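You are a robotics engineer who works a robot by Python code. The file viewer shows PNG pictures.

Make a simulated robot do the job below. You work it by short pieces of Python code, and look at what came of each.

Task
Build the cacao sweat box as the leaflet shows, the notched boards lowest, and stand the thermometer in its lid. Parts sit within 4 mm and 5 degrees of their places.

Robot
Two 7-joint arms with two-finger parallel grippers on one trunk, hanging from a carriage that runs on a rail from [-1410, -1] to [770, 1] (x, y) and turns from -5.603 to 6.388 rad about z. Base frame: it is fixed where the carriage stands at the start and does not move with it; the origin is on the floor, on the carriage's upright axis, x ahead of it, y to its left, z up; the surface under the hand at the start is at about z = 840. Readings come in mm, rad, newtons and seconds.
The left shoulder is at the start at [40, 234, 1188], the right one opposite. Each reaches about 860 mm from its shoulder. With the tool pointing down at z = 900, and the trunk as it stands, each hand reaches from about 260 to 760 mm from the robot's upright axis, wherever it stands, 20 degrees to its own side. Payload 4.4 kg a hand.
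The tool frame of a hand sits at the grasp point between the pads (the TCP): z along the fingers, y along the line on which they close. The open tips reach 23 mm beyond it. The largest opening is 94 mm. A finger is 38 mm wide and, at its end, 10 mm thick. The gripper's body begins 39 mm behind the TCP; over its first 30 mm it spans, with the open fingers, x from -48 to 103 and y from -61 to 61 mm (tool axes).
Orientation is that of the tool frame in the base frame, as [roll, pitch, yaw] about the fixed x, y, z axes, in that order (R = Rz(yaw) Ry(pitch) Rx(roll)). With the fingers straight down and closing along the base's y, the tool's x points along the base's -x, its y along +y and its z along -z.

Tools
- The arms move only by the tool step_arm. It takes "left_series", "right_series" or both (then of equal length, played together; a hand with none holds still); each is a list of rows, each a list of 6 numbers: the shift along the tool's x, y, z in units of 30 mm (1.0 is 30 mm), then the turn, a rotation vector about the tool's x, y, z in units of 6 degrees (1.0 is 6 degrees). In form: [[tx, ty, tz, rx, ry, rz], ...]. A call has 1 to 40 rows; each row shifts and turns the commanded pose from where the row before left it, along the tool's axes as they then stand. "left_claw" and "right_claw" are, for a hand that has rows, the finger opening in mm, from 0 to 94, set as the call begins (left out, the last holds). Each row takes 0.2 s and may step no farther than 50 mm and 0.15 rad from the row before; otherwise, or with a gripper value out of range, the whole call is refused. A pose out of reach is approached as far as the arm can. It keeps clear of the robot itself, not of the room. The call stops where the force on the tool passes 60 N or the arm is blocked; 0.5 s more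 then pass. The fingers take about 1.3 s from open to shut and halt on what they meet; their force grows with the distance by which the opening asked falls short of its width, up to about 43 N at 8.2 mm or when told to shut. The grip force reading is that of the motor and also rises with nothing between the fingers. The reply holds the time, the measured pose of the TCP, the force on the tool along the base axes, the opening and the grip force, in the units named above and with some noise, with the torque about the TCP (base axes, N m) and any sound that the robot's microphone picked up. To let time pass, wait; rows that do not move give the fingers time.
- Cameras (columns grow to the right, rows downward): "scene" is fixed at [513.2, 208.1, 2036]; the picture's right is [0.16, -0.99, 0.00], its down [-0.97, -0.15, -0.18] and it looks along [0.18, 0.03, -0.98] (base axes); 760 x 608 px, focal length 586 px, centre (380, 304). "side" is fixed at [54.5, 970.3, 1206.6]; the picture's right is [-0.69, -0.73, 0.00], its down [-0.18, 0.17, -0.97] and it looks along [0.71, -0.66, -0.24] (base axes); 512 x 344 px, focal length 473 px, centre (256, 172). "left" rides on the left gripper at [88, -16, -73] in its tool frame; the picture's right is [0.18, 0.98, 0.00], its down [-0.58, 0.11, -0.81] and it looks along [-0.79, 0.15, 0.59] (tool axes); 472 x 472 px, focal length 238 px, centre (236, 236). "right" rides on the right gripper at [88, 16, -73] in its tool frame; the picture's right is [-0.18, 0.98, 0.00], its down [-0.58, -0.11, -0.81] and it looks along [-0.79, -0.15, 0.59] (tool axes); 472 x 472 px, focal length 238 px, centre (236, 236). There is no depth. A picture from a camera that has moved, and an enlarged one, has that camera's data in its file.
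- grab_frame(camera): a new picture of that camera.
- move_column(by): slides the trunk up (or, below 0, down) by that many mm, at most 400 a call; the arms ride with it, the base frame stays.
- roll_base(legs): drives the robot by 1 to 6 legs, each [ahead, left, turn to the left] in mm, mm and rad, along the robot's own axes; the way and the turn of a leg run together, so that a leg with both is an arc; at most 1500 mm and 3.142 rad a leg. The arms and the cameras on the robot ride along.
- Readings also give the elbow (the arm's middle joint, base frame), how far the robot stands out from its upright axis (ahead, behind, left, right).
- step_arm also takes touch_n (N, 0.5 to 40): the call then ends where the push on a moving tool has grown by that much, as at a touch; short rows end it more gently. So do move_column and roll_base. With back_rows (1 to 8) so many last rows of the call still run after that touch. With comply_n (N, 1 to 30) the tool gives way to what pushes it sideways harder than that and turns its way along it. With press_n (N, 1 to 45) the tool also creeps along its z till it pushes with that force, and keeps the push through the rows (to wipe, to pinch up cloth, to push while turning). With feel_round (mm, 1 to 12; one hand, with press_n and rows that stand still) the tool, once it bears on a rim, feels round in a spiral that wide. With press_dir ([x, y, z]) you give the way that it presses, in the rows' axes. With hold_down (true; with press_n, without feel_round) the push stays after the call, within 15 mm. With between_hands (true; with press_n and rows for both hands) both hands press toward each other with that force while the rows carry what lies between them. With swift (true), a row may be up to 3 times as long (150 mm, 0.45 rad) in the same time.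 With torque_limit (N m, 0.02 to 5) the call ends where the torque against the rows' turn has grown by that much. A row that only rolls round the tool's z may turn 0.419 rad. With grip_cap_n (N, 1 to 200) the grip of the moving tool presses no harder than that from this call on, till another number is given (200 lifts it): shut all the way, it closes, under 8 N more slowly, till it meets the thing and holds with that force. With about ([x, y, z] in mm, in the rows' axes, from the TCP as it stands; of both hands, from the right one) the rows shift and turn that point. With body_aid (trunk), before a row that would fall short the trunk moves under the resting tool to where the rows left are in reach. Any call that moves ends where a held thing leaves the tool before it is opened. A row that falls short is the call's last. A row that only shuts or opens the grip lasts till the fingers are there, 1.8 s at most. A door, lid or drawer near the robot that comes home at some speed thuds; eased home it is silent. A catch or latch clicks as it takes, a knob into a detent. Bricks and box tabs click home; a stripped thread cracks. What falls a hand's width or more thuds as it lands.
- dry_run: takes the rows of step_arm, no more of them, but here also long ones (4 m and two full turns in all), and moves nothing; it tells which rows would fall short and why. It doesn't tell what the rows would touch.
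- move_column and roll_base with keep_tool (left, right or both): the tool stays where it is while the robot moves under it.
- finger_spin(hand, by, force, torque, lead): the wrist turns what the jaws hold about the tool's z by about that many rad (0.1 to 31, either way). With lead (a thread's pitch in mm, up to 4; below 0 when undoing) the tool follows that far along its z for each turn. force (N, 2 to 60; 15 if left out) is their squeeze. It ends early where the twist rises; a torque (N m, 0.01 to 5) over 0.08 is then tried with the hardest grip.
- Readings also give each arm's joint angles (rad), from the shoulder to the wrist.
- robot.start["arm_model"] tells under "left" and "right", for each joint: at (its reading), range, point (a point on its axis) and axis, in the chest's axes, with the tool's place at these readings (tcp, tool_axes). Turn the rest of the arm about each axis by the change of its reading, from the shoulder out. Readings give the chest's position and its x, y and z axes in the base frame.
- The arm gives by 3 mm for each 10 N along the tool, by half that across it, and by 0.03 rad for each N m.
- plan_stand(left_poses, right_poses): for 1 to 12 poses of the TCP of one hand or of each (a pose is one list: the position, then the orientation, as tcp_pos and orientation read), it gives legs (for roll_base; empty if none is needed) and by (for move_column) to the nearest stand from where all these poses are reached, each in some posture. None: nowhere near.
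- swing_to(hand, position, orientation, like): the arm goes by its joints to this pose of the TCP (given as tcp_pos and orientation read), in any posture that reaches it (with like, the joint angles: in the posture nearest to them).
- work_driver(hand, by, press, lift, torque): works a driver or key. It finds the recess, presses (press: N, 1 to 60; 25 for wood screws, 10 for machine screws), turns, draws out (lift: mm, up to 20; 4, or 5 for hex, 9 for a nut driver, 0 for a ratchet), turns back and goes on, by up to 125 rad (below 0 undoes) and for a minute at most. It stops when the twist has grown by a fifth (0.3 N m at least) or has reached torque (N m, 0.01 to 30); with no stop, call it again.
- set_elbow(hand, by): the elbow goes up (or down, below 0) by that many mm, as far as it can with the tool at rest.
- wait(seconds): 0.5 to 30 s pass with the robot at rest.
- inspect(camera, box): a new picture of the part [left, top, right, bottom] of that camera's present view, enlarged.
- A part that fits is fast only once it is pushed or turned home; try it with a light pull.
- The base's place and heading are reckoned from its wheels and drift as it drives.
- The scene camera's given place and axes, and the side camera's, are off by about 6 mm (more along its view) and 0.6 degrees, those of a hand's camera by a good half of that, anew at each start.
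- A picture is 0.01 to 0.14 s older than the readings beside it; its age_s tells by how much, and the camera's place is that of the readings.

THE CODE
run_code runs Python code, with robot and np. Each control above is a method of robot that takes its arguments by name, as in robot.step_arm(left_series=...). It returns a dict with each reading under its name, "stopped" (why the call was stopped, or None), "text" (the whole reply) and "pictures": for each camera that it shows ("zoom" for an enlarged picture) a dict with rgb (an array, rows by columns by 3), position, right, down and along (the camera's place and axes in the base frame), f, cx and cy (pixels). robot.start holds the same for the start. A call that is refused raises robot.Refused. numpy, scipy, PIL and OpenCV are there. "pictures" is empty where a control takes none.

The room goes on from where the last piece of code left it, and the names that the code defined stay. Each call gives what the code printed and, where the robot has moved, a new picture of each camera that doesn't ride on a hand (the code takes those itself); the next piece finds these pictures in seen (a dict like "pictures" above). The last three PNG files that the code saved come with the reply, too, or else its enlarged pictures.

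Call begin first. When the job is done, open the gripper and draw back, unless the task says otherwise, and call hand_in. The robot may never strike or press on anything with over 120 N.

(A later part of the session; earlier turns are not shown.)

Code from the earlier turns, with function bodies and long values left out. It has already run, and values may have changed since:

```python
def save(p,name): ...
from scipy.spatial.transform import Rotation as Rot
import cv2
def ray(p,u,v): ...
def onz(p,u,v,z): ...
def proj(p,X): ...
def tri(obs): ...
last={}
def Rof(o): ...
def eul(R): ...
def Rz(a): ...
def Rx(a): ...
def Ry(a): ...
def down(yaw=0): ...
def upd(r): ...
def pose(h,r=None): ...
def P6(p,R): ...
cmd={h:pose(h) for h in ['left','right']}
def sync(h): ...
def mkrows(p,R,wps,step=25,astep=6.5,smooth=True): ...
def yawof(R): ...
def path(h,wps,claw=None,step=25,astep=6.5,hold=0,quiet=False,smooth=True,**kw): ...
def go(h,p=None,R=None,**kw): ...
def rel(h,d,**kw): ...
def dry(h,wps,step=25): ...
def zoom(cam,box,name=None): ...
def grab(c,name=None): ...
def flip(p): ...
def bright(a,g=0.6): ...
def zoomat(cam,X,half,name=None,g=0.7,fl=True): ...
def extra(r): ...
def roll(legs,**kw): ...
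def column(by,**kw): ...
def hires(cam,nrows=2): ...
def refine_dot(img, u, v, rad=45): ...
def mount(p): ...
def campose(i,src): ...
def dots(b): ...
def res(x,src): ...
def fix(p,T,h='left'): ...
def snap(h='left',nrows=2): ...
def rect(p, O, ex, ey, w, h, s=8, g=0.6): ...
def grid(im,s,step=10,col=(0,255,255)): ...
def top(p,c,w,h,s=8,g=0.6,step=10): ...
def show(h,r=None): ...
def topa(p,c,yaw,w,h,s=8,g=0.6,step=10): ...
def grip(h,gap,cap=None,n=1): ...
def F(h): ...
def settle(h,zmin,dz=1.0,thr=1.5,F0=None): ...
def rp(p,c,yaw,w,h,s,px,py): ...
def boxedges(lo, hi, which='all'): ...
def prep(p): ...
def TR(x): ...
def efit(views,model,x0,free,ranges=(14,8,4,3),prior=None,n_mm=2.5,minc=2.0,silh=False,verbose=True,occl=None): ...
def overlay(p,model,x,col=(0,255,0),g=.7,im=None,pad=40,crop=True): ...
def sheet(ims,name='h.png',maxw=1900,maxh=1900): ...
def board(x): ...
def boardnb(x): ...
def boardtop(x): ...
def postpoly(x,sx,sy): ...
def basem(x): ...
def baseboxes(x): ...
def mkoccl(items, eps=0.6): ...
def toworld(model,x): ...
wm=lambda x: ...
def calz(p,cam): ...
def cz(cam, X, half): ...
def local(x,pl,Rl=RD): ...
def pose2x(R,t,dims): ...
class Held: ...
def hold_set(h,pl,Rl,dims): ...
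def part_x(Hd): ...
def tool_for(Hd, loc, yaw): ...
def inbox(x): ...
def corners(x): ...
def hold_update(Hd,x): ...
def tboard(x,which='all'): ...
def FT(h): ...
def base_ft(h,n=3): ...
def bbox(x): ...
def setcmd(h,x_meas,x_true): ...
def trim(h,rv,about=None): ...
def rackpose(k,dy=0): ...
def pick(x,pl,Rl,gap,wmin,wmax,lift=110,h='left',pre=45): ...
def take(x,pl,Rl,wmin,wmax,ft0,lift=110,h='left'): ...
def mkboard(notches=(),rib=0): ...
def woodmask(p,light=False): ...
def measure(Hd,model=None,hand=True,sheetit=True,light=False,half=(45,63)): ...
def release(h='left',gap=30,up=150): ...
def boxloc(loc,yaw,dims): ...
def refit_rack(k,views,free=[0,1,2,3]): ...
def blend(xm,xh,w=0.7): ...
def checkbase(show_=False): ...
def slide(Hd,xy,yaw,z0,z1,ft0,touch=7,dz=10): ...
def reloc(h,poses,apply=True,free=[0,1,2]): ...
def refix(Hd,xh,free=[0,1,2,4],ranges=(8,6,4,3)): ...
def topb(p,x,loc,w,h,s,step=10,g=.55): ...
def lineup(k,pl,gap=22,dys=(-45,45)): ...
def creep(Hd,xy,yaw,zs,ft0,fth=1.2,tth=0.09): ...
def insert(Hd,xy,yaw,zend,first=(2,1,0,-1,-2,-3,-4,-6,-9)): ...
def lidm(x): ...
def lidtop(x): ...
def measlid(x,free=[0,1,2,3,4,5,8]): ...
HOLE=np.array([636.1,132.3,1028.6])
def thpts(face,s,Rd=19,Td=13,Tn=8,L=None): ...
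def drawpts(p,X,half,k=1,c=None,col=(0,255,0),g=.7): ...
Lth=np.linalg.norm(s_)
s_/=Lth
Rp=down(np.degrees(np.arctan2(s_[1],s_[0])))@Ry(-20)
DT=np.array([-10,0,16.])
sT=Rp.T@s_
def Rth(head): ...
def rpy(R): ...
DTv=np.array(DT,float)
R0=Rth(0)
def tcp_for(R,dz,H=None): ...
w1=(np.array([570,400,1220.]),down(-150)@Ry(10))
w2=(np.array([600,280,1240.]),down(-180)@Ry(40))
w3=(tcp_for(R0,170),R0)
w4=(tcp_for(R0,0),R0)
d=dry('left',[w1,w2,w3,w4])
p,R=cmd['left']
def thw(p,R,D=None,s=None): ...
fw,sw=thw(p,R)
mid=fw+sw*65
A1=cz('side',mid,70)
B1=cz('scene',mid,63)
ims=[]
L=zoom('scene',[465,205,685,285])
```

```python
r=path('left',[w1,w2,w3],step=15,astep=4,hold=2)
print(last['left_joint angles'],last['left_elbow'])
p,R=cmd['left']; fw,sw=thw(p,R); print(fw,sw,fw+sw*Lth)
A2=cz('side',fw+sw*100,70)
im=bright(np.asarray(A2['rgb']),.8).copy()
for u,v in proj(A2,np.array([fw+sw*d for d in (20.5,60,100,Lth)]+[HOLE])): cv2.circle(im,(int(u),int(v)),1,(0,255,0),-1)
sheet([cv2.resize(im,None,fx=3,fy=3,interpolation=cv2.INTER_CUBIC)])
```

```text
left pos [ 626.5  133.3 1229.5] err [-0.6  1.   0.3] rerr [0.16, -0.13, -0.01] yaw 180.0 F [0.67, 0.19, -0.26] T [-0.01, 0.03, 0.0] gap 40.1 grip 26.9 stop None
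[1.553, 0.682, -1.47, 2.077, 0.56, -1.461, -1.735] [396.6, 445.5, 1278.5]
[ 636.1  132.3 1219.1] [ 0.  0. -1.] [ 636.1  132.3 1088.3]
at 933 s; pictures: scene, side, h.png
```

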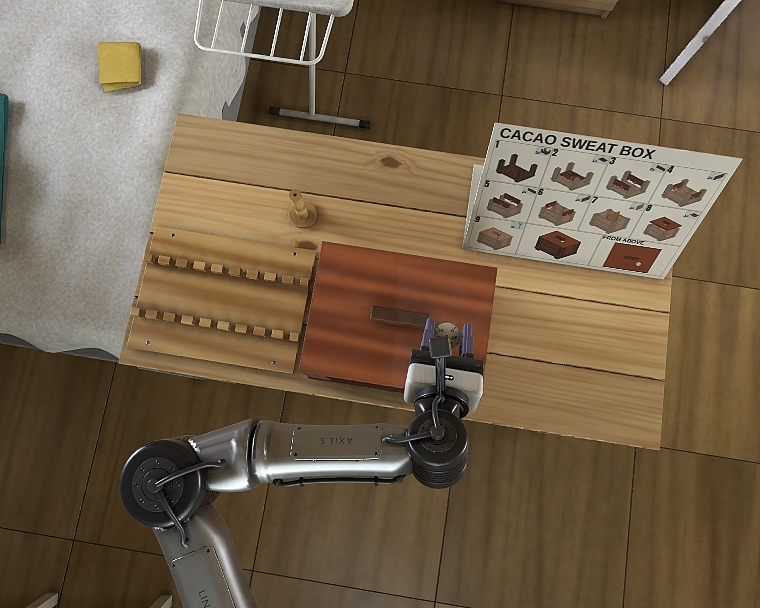

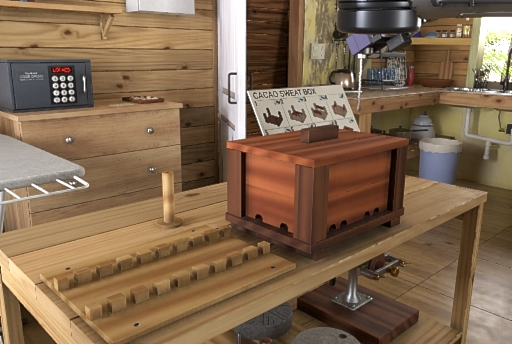

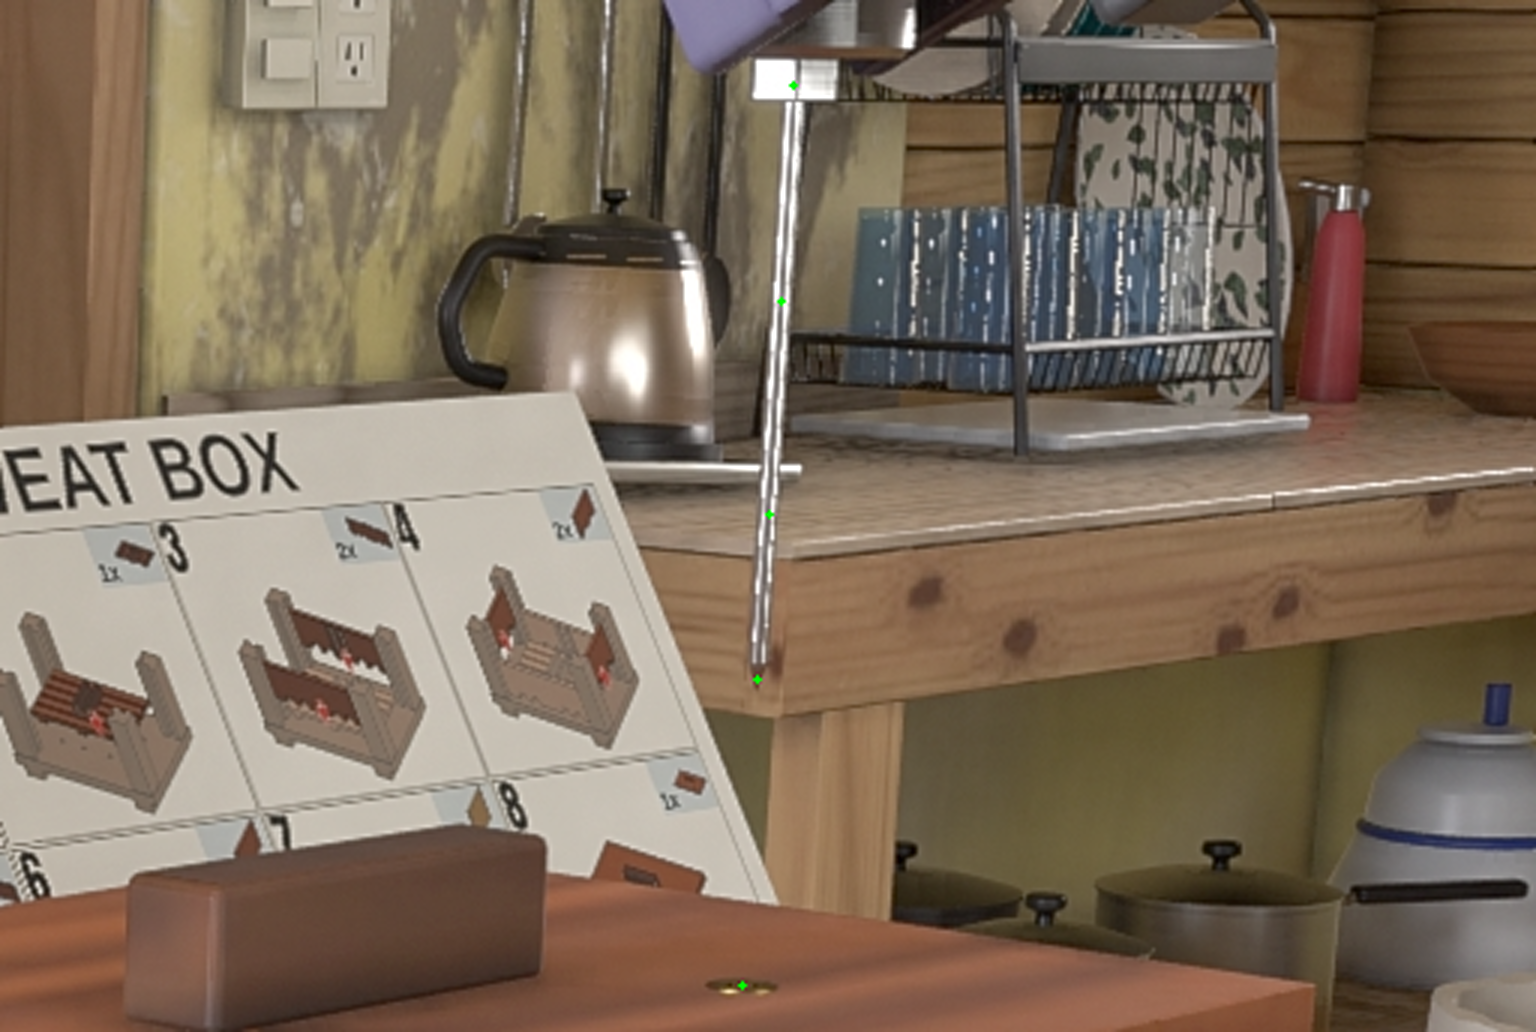

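```python
def Rlook(head,dip):
    hv=np.array([np.cos(np.radians(head)),np.sin(np.radians(head)),0]); up=np.array([0,0,1.])
    z=hv*np.cos(np.radians(dip))-up*np.sin(np.radians(dip)); x=hv*np.sin(np.radians(dip))+up*np.cos(np.radians(dip))
    return np.c_[x,np.cross(z,x),z]
print(cmd['right'][0],cmd['right'][1].round(2),last['right_joint angles'],last['right_elbow'])
print(robot.start['arm_model']['right'] if False else [ (j['range']) for j in (robot.start['arm_model']['right']['joints'] if 'joints' in robot.start['arm_model']['right'] else [])])
cand={}
for head,dip in ((60,15),(50,20),(70,15),(60,25)):
    R=Rlook(head,dip); el=np.radians(dip+13); hv=np.array([np.cos(np.radians(head)),np.sin(np.radians(head)),0])
    C=HOLE-300*(hv*np.cos(el)-np.array([0,0,np.sin(el)]))
    T=C-R@np.array([88,16,-73.]); cand[(head,dip)]=(T,R)
    print(head,dip,C.round(0),T.round(0))
    d=dry('right',[(np.array([450,-330,1200.]),Rot.from_rotvec(0.5*Rot.from_matrix(R@cmd['right'][1].T).as_rotvec()).as_matrix()@cmd['right'][1]),(T,R)])
```

```text
[ 348.3 -417.7 1291.1] [[-1.  0.  0.]
 [ 0.  1.  0.]
 [ 0.  0. -1.]] [1.878, 1.534, -1.293, 2.246, -1.169, 2.009, -2.337] [125.4, -604.9, 1301.2]
[]
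60 15 [ 504.  -97. 1169.] [ 514.  -48. 1066.]
18 rows: every row is in reach
50 20 [ 474.  -60. 1192.] [ 487.  -21. 1084.]
18 rows: every row is in reach
70 15 [ 546. -117. 1169.] [ 547.  -66. 1066.]
16 rows: every row is in reach
60 25 [ 518.  -72. 1213.] [ 519.  -39. 1103.]
18 rows: every row is in reach
at 933 s; pictures: scene, side
```

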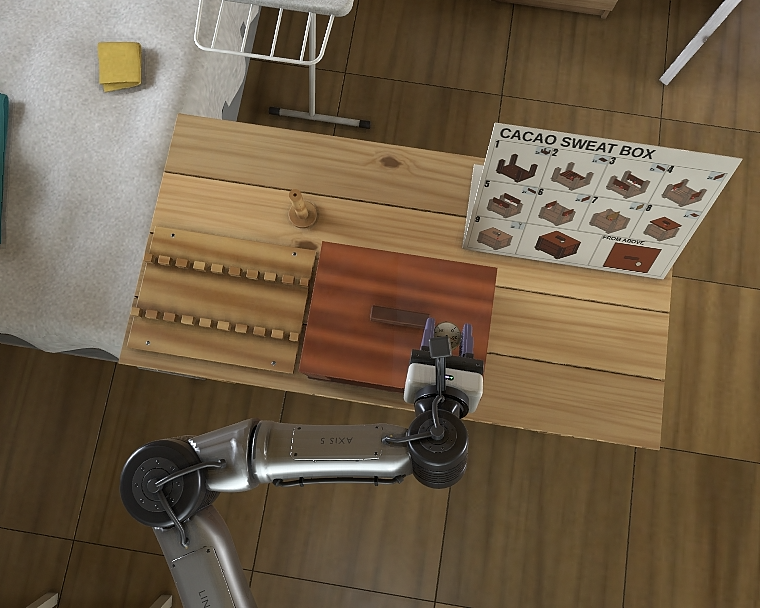

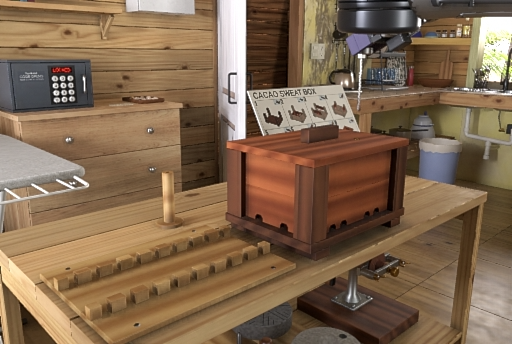

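```python
RH0=(cmd['right'][0].copy(),cmd['right'][1].copy())
head,dip=60,10
R=Rlook(head,dip); el=np.radians(28); hv=np.array([np.cos(np.radians(head)),np.sin(np.radians(head)),0])
C=HOLE-310*(hv*np.cos(el)-np.array([0,0,np.sin(el)])); T=C-R@np.array([88,16,-73.]); print(C,T)
Rm=Rot.from_rotvec(0.5*Rot.from_matrix(R@cmd['right'][1].T).as_rotvec()).as_matrix()@cmd['right'][1]
RW=[(np.array([450,-330,1200.]),Rm),(T-hv*70+[0,0,40],R),(T,R)]
d=dry('right',RW)
if 'every row' in d['text']:
    path('right',RW[:2],step=20,astep=5)
    print(last['right_joint angles'],last['right_elbow'])
    g=grab('right'); sheet([cv2.resize(np.asarray(g['rgb'])[::-1,::-1],None,fx=2,fy=2)])
```

```text
[ 499.2 -104.7 1174.1] [ 513.7  -47.7 1074.8]
20 rows: every row is in reach
right pos [ 478.9 -109.6 1113.5] err [ 0.2 -1.3 -1.3] rerr [-0.37, -0.04, 0.15] yaw -119.9 F [0.1, 0.4, 0.2] T [-0.02, 0.01, 0.02] gap 93.8 grip 0.0 stop None
[1.553, 1.019, -2.028, 2.321, -0.764, -0.34, -1.073] [306.6, -537.3, 1259.5]
at 941 s; pictures: scene, side, h.png
```

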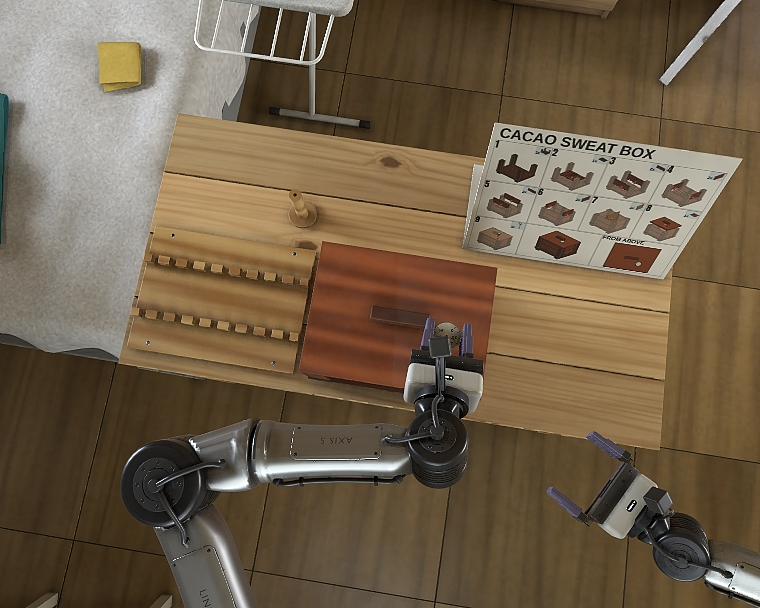

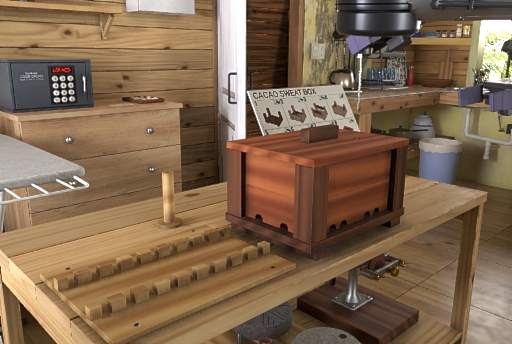

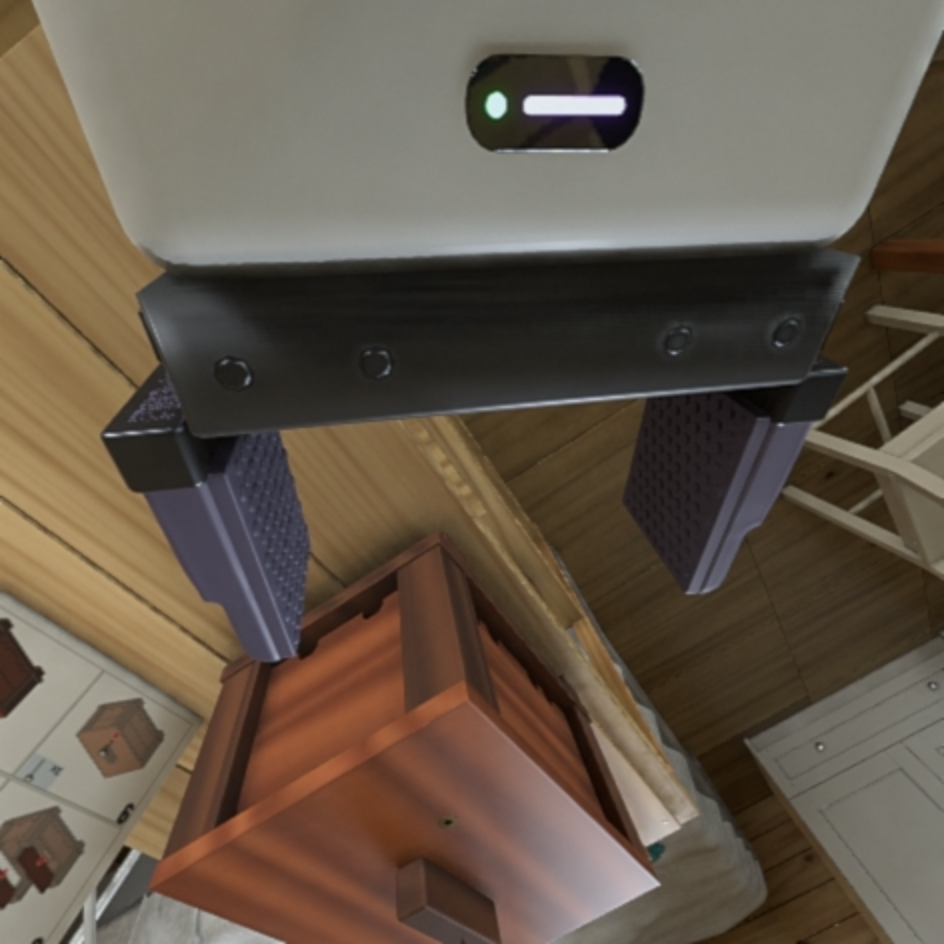

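```python
go('right',RW[2][0],RW[2][1],step=12,hold=1)
go('left',tcp_for(R0,110.3+17),R0,step=8,hold=2)
print(last['left_joint angles'],last['left_elbow'])
def rz(X,half=40):
    g=grab('right'); u,v=proj(g,X); u=np.clip(u,half,472-half); v=np.clip(v,half,472-half)
    return zoom('right',[u-half,v-half,u+half,v+half])
def vline(q,X,zs=(0,10,20,40,60),g=.8,k=2,col=(0,255,0)):
    im=cv2.resize(bright(np.asarray(q['rgb']),g),None,fx=k,fy=k,interpolation=cv2.INTER_CUBIC)
    for u,v in proj(q,np.array([X+[0,0,z] for z in zs])): cv2.circle(im,(int((u*k-.5)*8),int((v*k-.5)*8)),14,col,-1,cv2.LINE_AA,3)
    return im
upd(robot.wait(seconds=0.5))
Q1=rz(HOLE+[0,0,20]); S1=cz('side',HOLE+[0,0,30],43)
print(proj(Q1,HOLE),proj(S1,HOLE))
sheet([vline(Q1,HOLE),vline(S1,HOLE,k=1.8)])
```

```text
right pos [ 513.1  -47.2 1073. ] err [-0.6  0.5 -1.8] rerr [-0.49, -0.01, 0.09] yaw -119.9 F [0.8, 0.4, -0.1] T [0.01, -0.02, 0.02] gap 93.8 grip 0.0 stop None
left pos [ 626.6  132.9 1187.3] err [-0.5  0.6  0.8] rerr [0.1, -0.13, -0.11] yaw 179.9 F [-0.26, 0.12, -0.12] T [-0.03, -0.01, 0.01] gap 40.1 grip 26.2 stop None
[1.491, 0.684, -1.506, 2.079, 0.476, -1.435, -1.7] [396.9, 448.1, 1256.1]
[250.5 352.2] [251.1 255.4]
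at 946 s; pictures: scene, side, h.png
```

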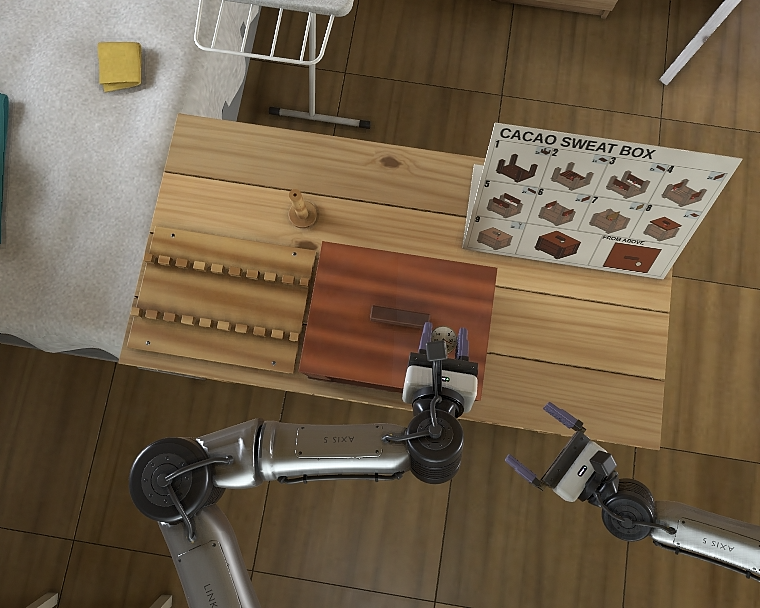

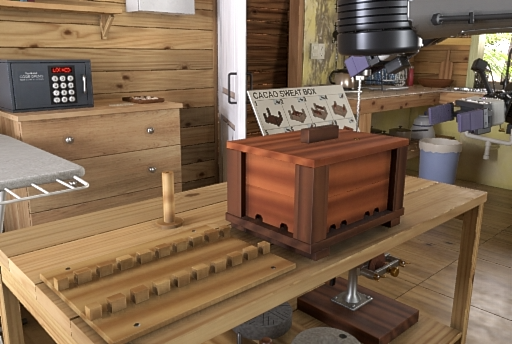

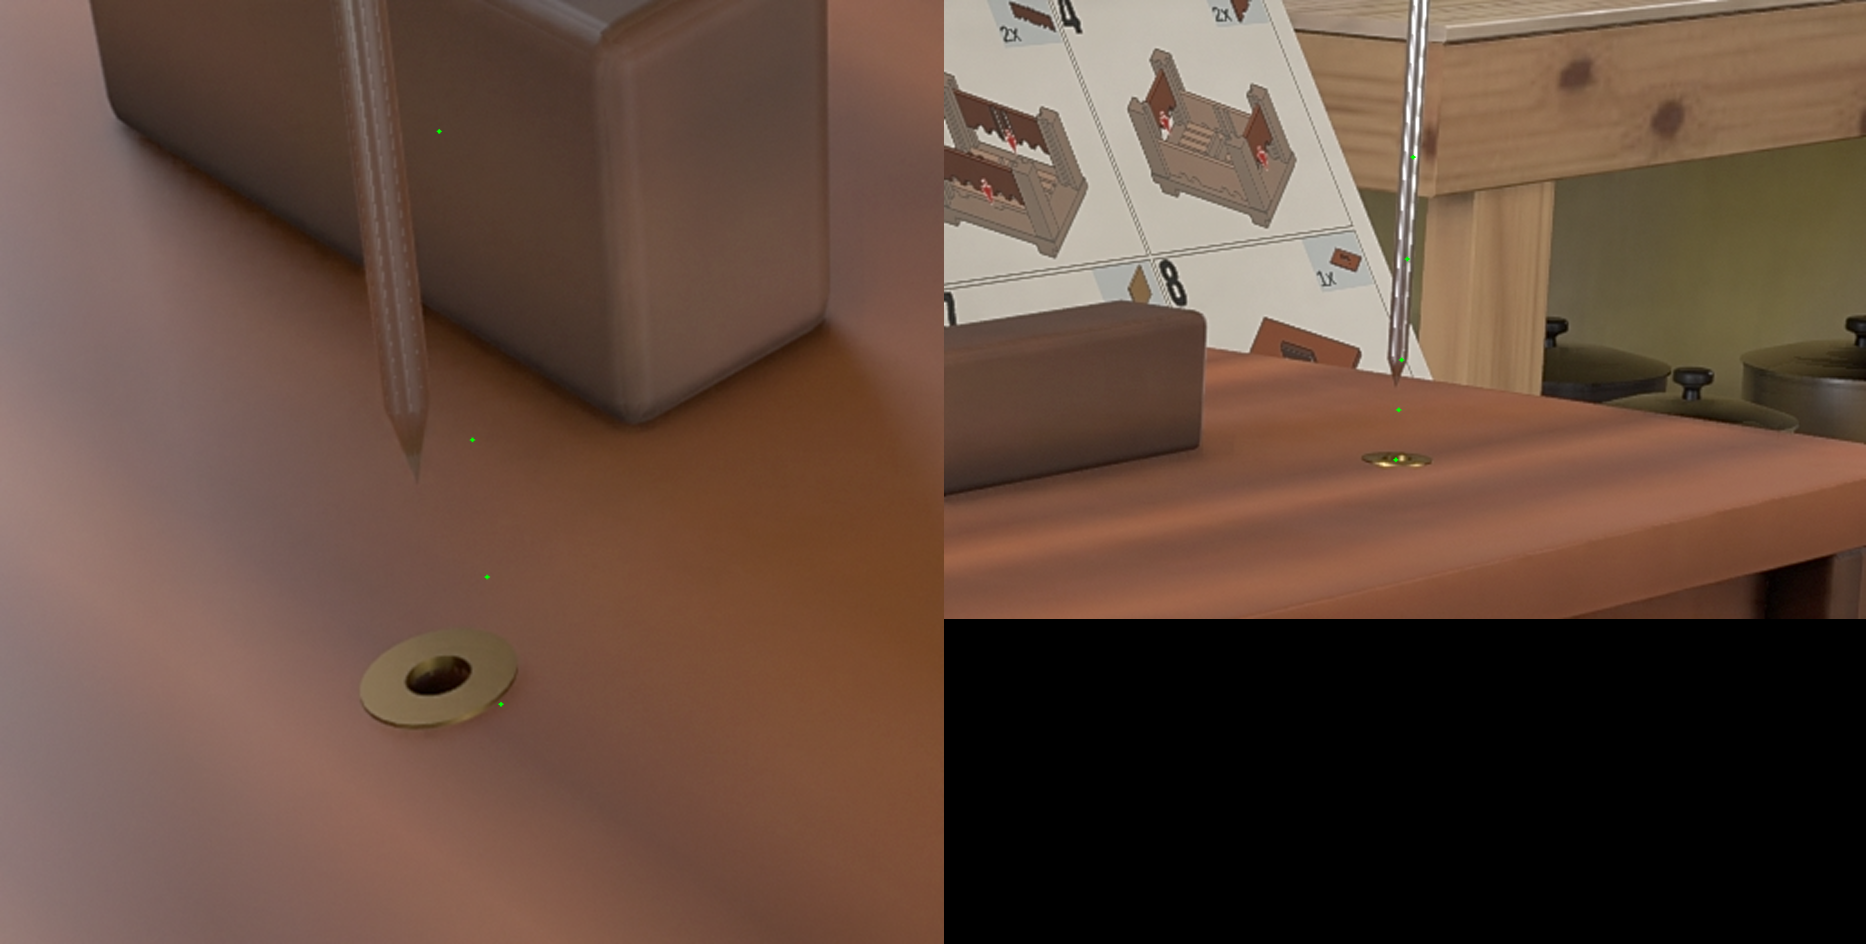

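```python
rel('left',[-0.45,-1.1,-11.5],step=3,hold=2)
f0=base_ft('left',3); print(f0.round(2))
def look2(z=10):
    Q=rz(HOLE+[-4,2,z]); S=cz('side',HOLE+[0,0,z],43)
    s=vline(S,HOLE,k=4); u,v=(proj(S,HOLE+[0,0,z])*4).astype(int); s=s[max(0,v-472):v+472,max(0,u-472):u+472]
    sheet([vline(Q,HOLE),s]); return Q,S
Q2,S2=look2()
```

```text
left pos [ 626.8  131.5 1173.7] err [ 0.1  0.3 -1.3] rerr [0.1, -0.13, -0.11] yaw 179.9 F [0.72, 0.27, -0.66] T [0.0, 0.0, -0.03] gap 40.1 grip 26.4 stop None
[ 0.   0.  -0.3  0.  -0.   0. ]
at 949 s; pictures: scene, side, h.png
```

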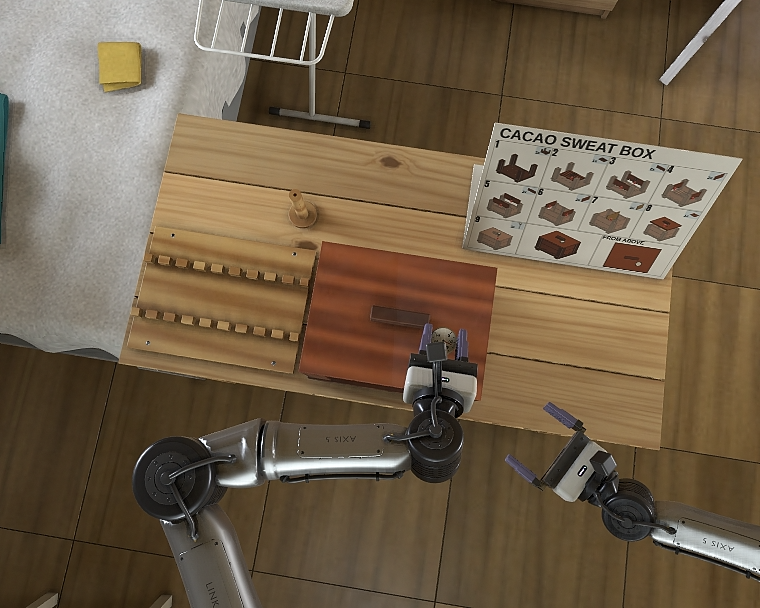

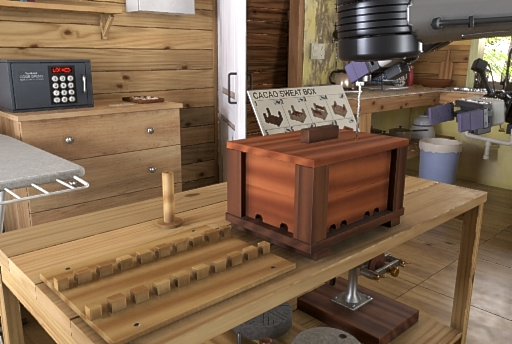

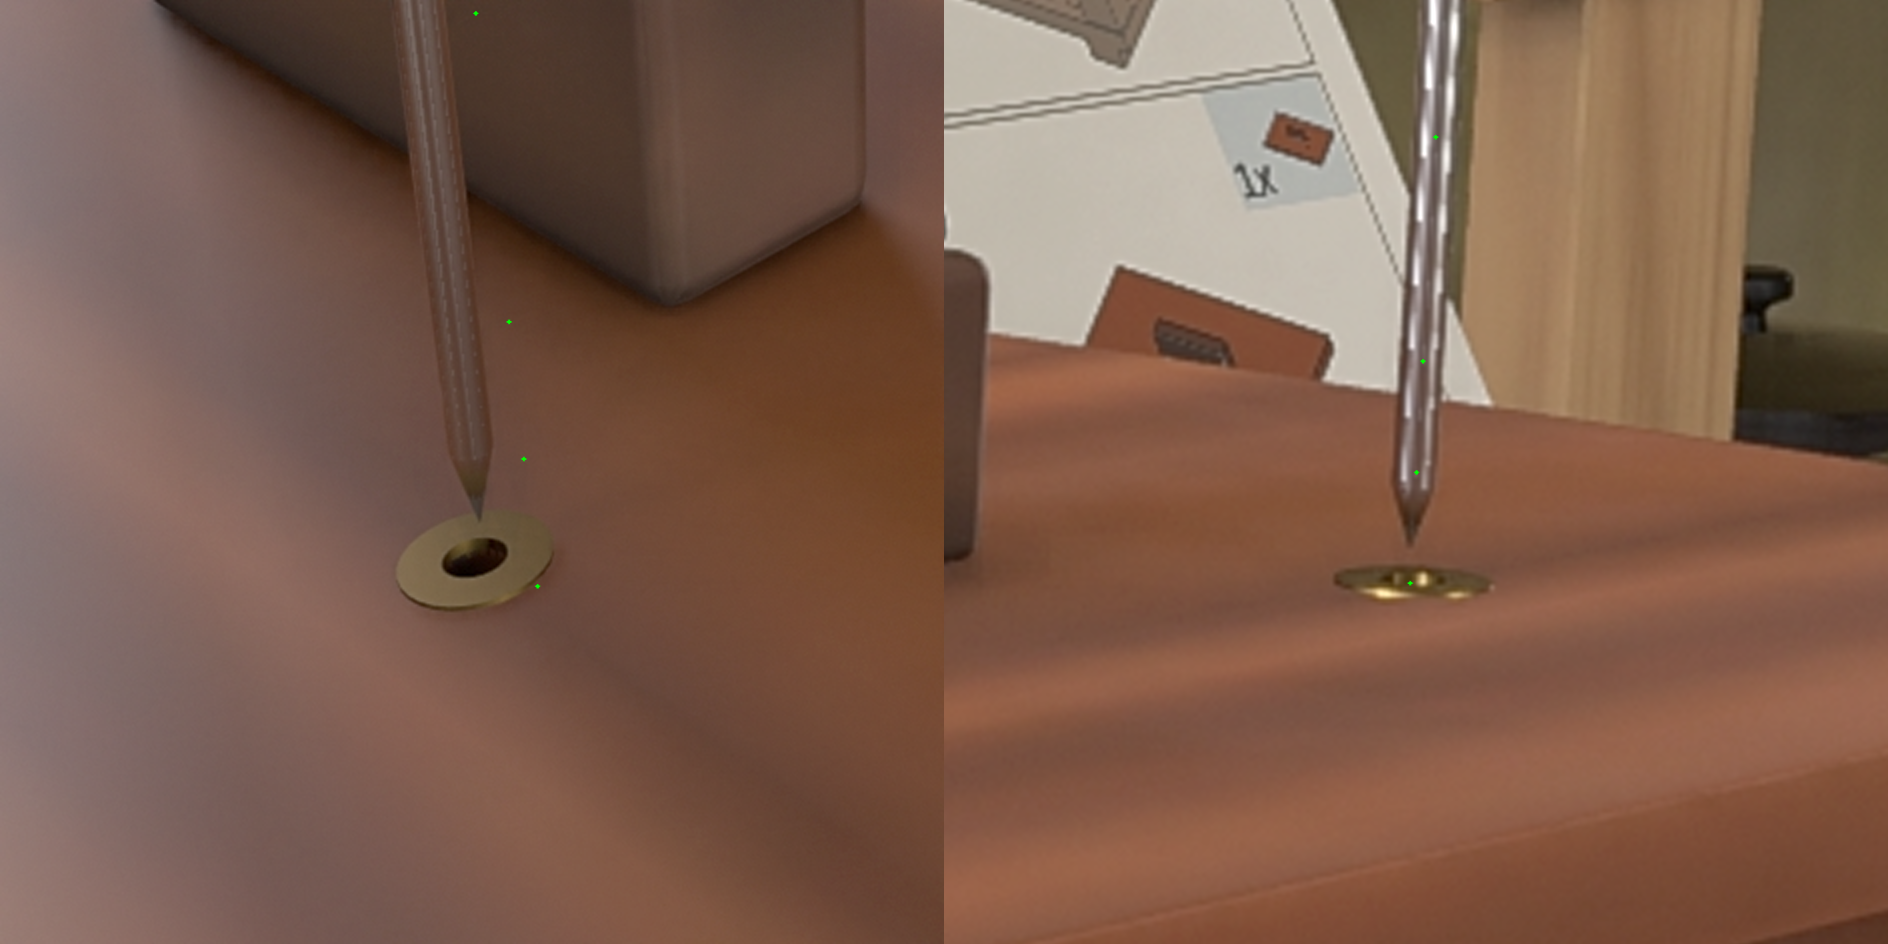

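```python
ztip3=cmd['left'][0][2]   # tip ~3 mm above ring here
rel('left',[-0.7,0.3,0],hold=2)
r=rel('left',[0,0,-14],step=1.5,hold=2,touch_n=3)
print((base_ft('left',2)-f0).round(2))
Q3,S3=look2()
```

```text
left pos [ 623.8  131.3 1174.5] err [-2.2 -0.2 -0.5] rerr [0.1, -0.13, -0.11] yaw 179.9 F [-0.14, -0.1, -0.11] T [0.01, -0.02, 0.0] gap 40.1 grip 26.8 stop None
left pos [ 624.8  131.7 1161.6] err [-1.2  0.2  0.6] rerr [0.1, -0.13, -0.11] yaw 179.9 F [-0.23, -0.15, -0.37] T [0.06, -0.02, 0.01] gap 40.1 grip 26.8 stop None
[-0.4 -0.3 -0.2 -0.  -0.  -0. ]
at 954 s; pictures: scene, side, h.png
```

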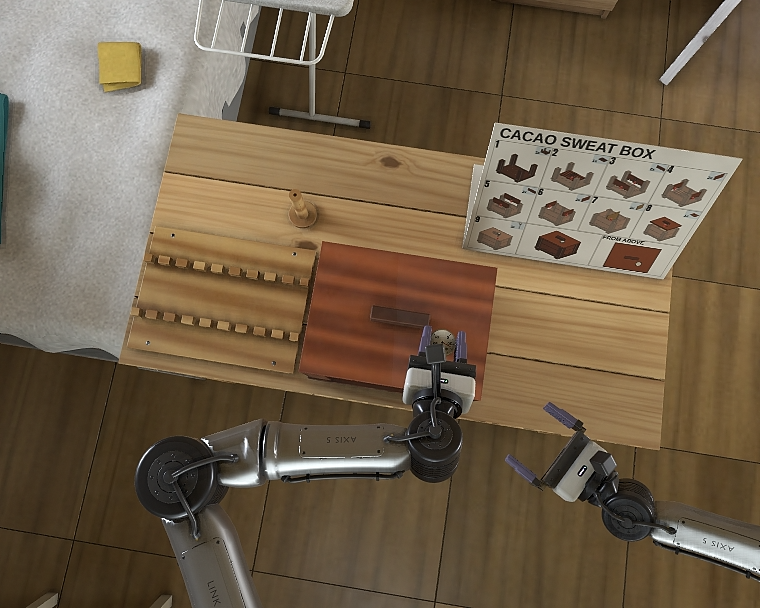

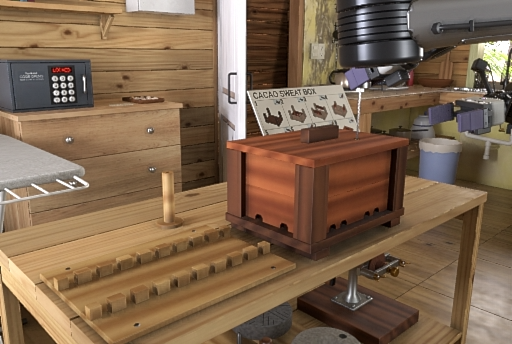

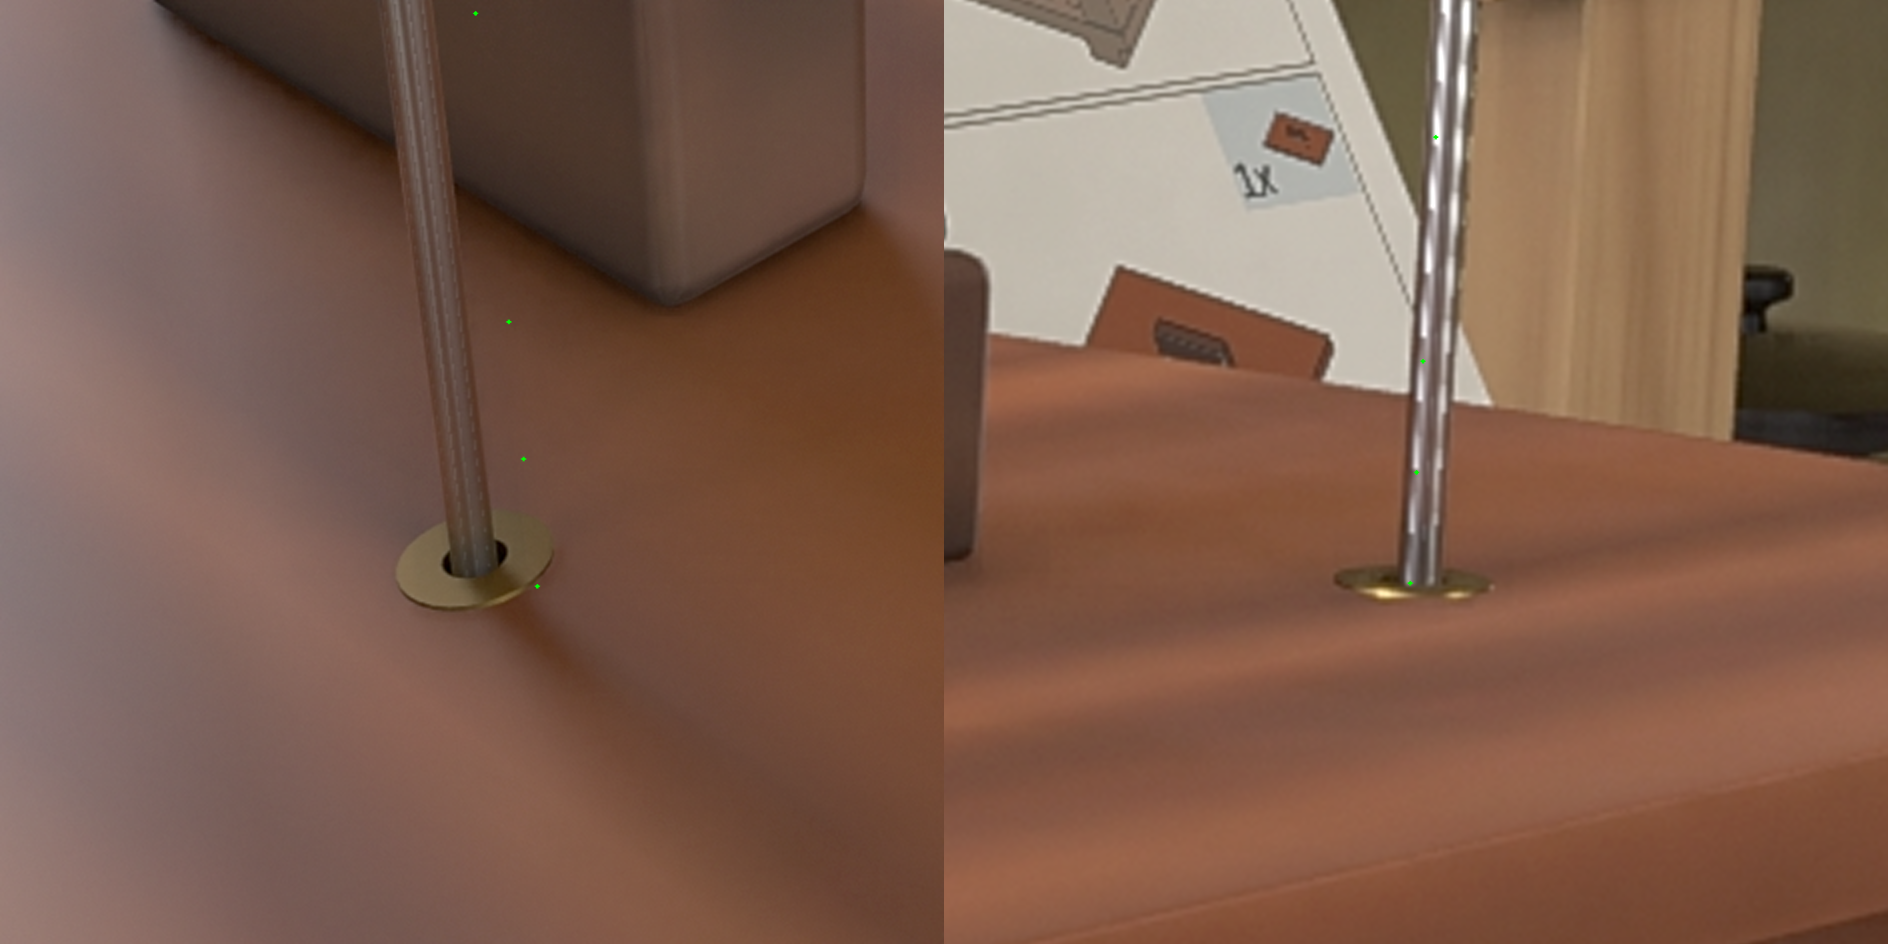

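```python
rel('left',[0.4,0.35,0],hold=1,quiet=True)
for k in range(2):
    r=rel('left',[0,0,-40],step=4,hold=2,touch_n=3)
    df=base_ft('left',2)-f0; print(df.round(2),last['left_elbow'])
    if r['stopped'] or np.linalg.norm(df[:3])>2: break
print('left to go',cmd['left'][0][2]-(ztip3-3-110.3))
Q4,S4=look2(20)
```

```text
left pos [ 624.2  131.9 1122.1] err [-2.2  0.   1.1] rerr [0.1, -0.13, -0.11] yaw 179.9 F [0.3, -0.49, -0.39] T [-0.03, -0.01, 0.02] gap 40.1 grip 26.8 stop None
[-0.1 -0.1 -0.4 -0.   0.  -0. ] [389.6, 443.9, 1219.2]
left pos [ 626.3  132.8 1082.1] err [-0.1  0.9  1.1] rerr [0.1, -0.13, -0.11] yaw 179.9 F [0.21, -0.06, -0.2] T [-0.04, 0.03, -0.01] gap 40.1 grip 26.2 stop None
[ 0.1  0.1  0.1 -0.  -0.  -0. ] [387.2, 444.7, 1197.5]
left to go 19.299999999999955
at 963 s; pictures: scene, side, h.png
```

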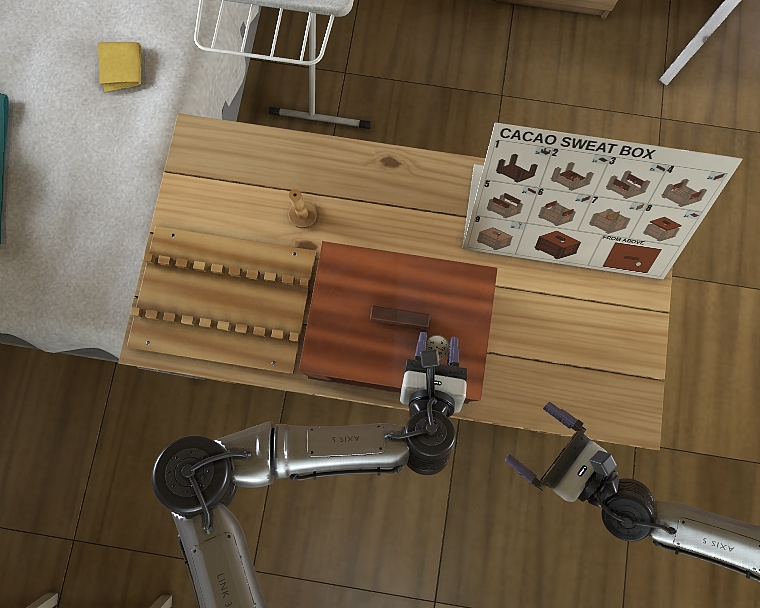

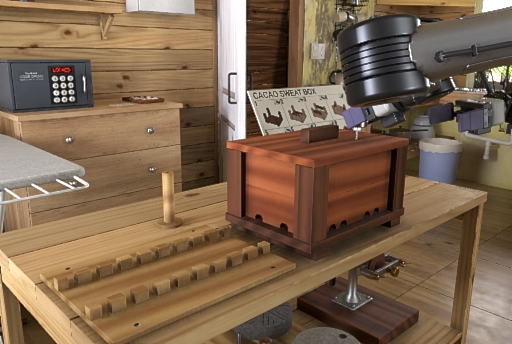

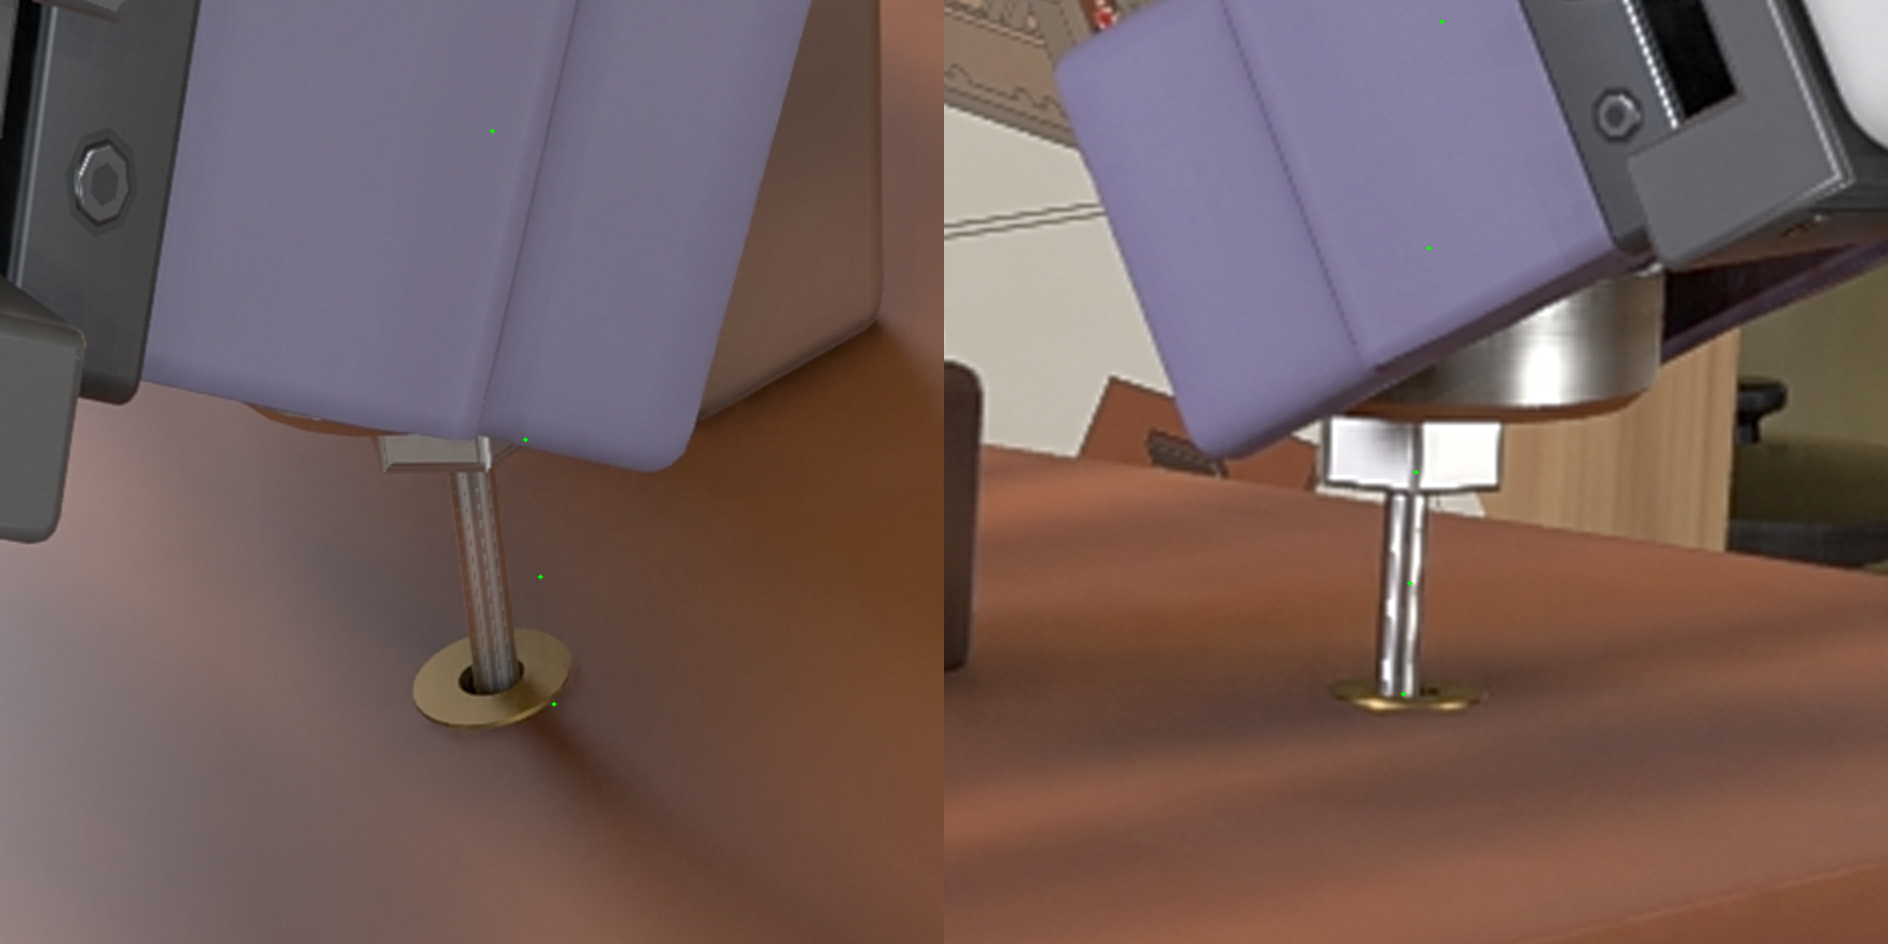

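```python
rel('left',[-0.5,-0.2,0],hold=1,quiet=True)
r=rel('left',[0,0,-16.8],step=2,hold=2,touch_n=3)
df=base_ft('left',2)-f0; print(df.round(2))
if not r['stopped']:
    for k in range(7):
        if df[2]>0.9: break
        rel('left',[0,0,-0.5],hold=2,quiet=True)
        df=base_ft('left',2)-f0; print(k,cmd['left'][0][2].round(1),df.round(2))
Q5,S5=look2(12)
```

```text
left pos [ 625.9  131.9 1064.3] err [0.  0.2 0.1] rerr [0.1, -0.13, -0.11] yaw 179.9 F [-0.26, 0.11, 0.09] T [-0.03, 0.0, 0.01] gap 40.1 grip 26.7 stop None
[ 0.  -0.3 -0.2 -0.  -0.  -0. ]
0 1063.7 [-0.2 -0.1 -0.2 -0.   0.  -0. ]
1 1063.2 [-0.1  0.2  0.  -0.   0.  -0. ]
2 1062.7 [ 0. -0. -0. -0. -0. -0.]
3 1062.2 [-0.   0.1 -0.3 -0.  -0.  -0. ]
4 1061.7 [-0.  -0.1 -0.  -0.   0.  -0. ]
5 1061.2 [-0.1 -0.2 -0.3 -0.  -0.  -0. ]
6 1060.7 [-0.3 -0.2 -0.2 -0.   0.   0. ]
at 979 s; pictures: scene, side, h.png
```

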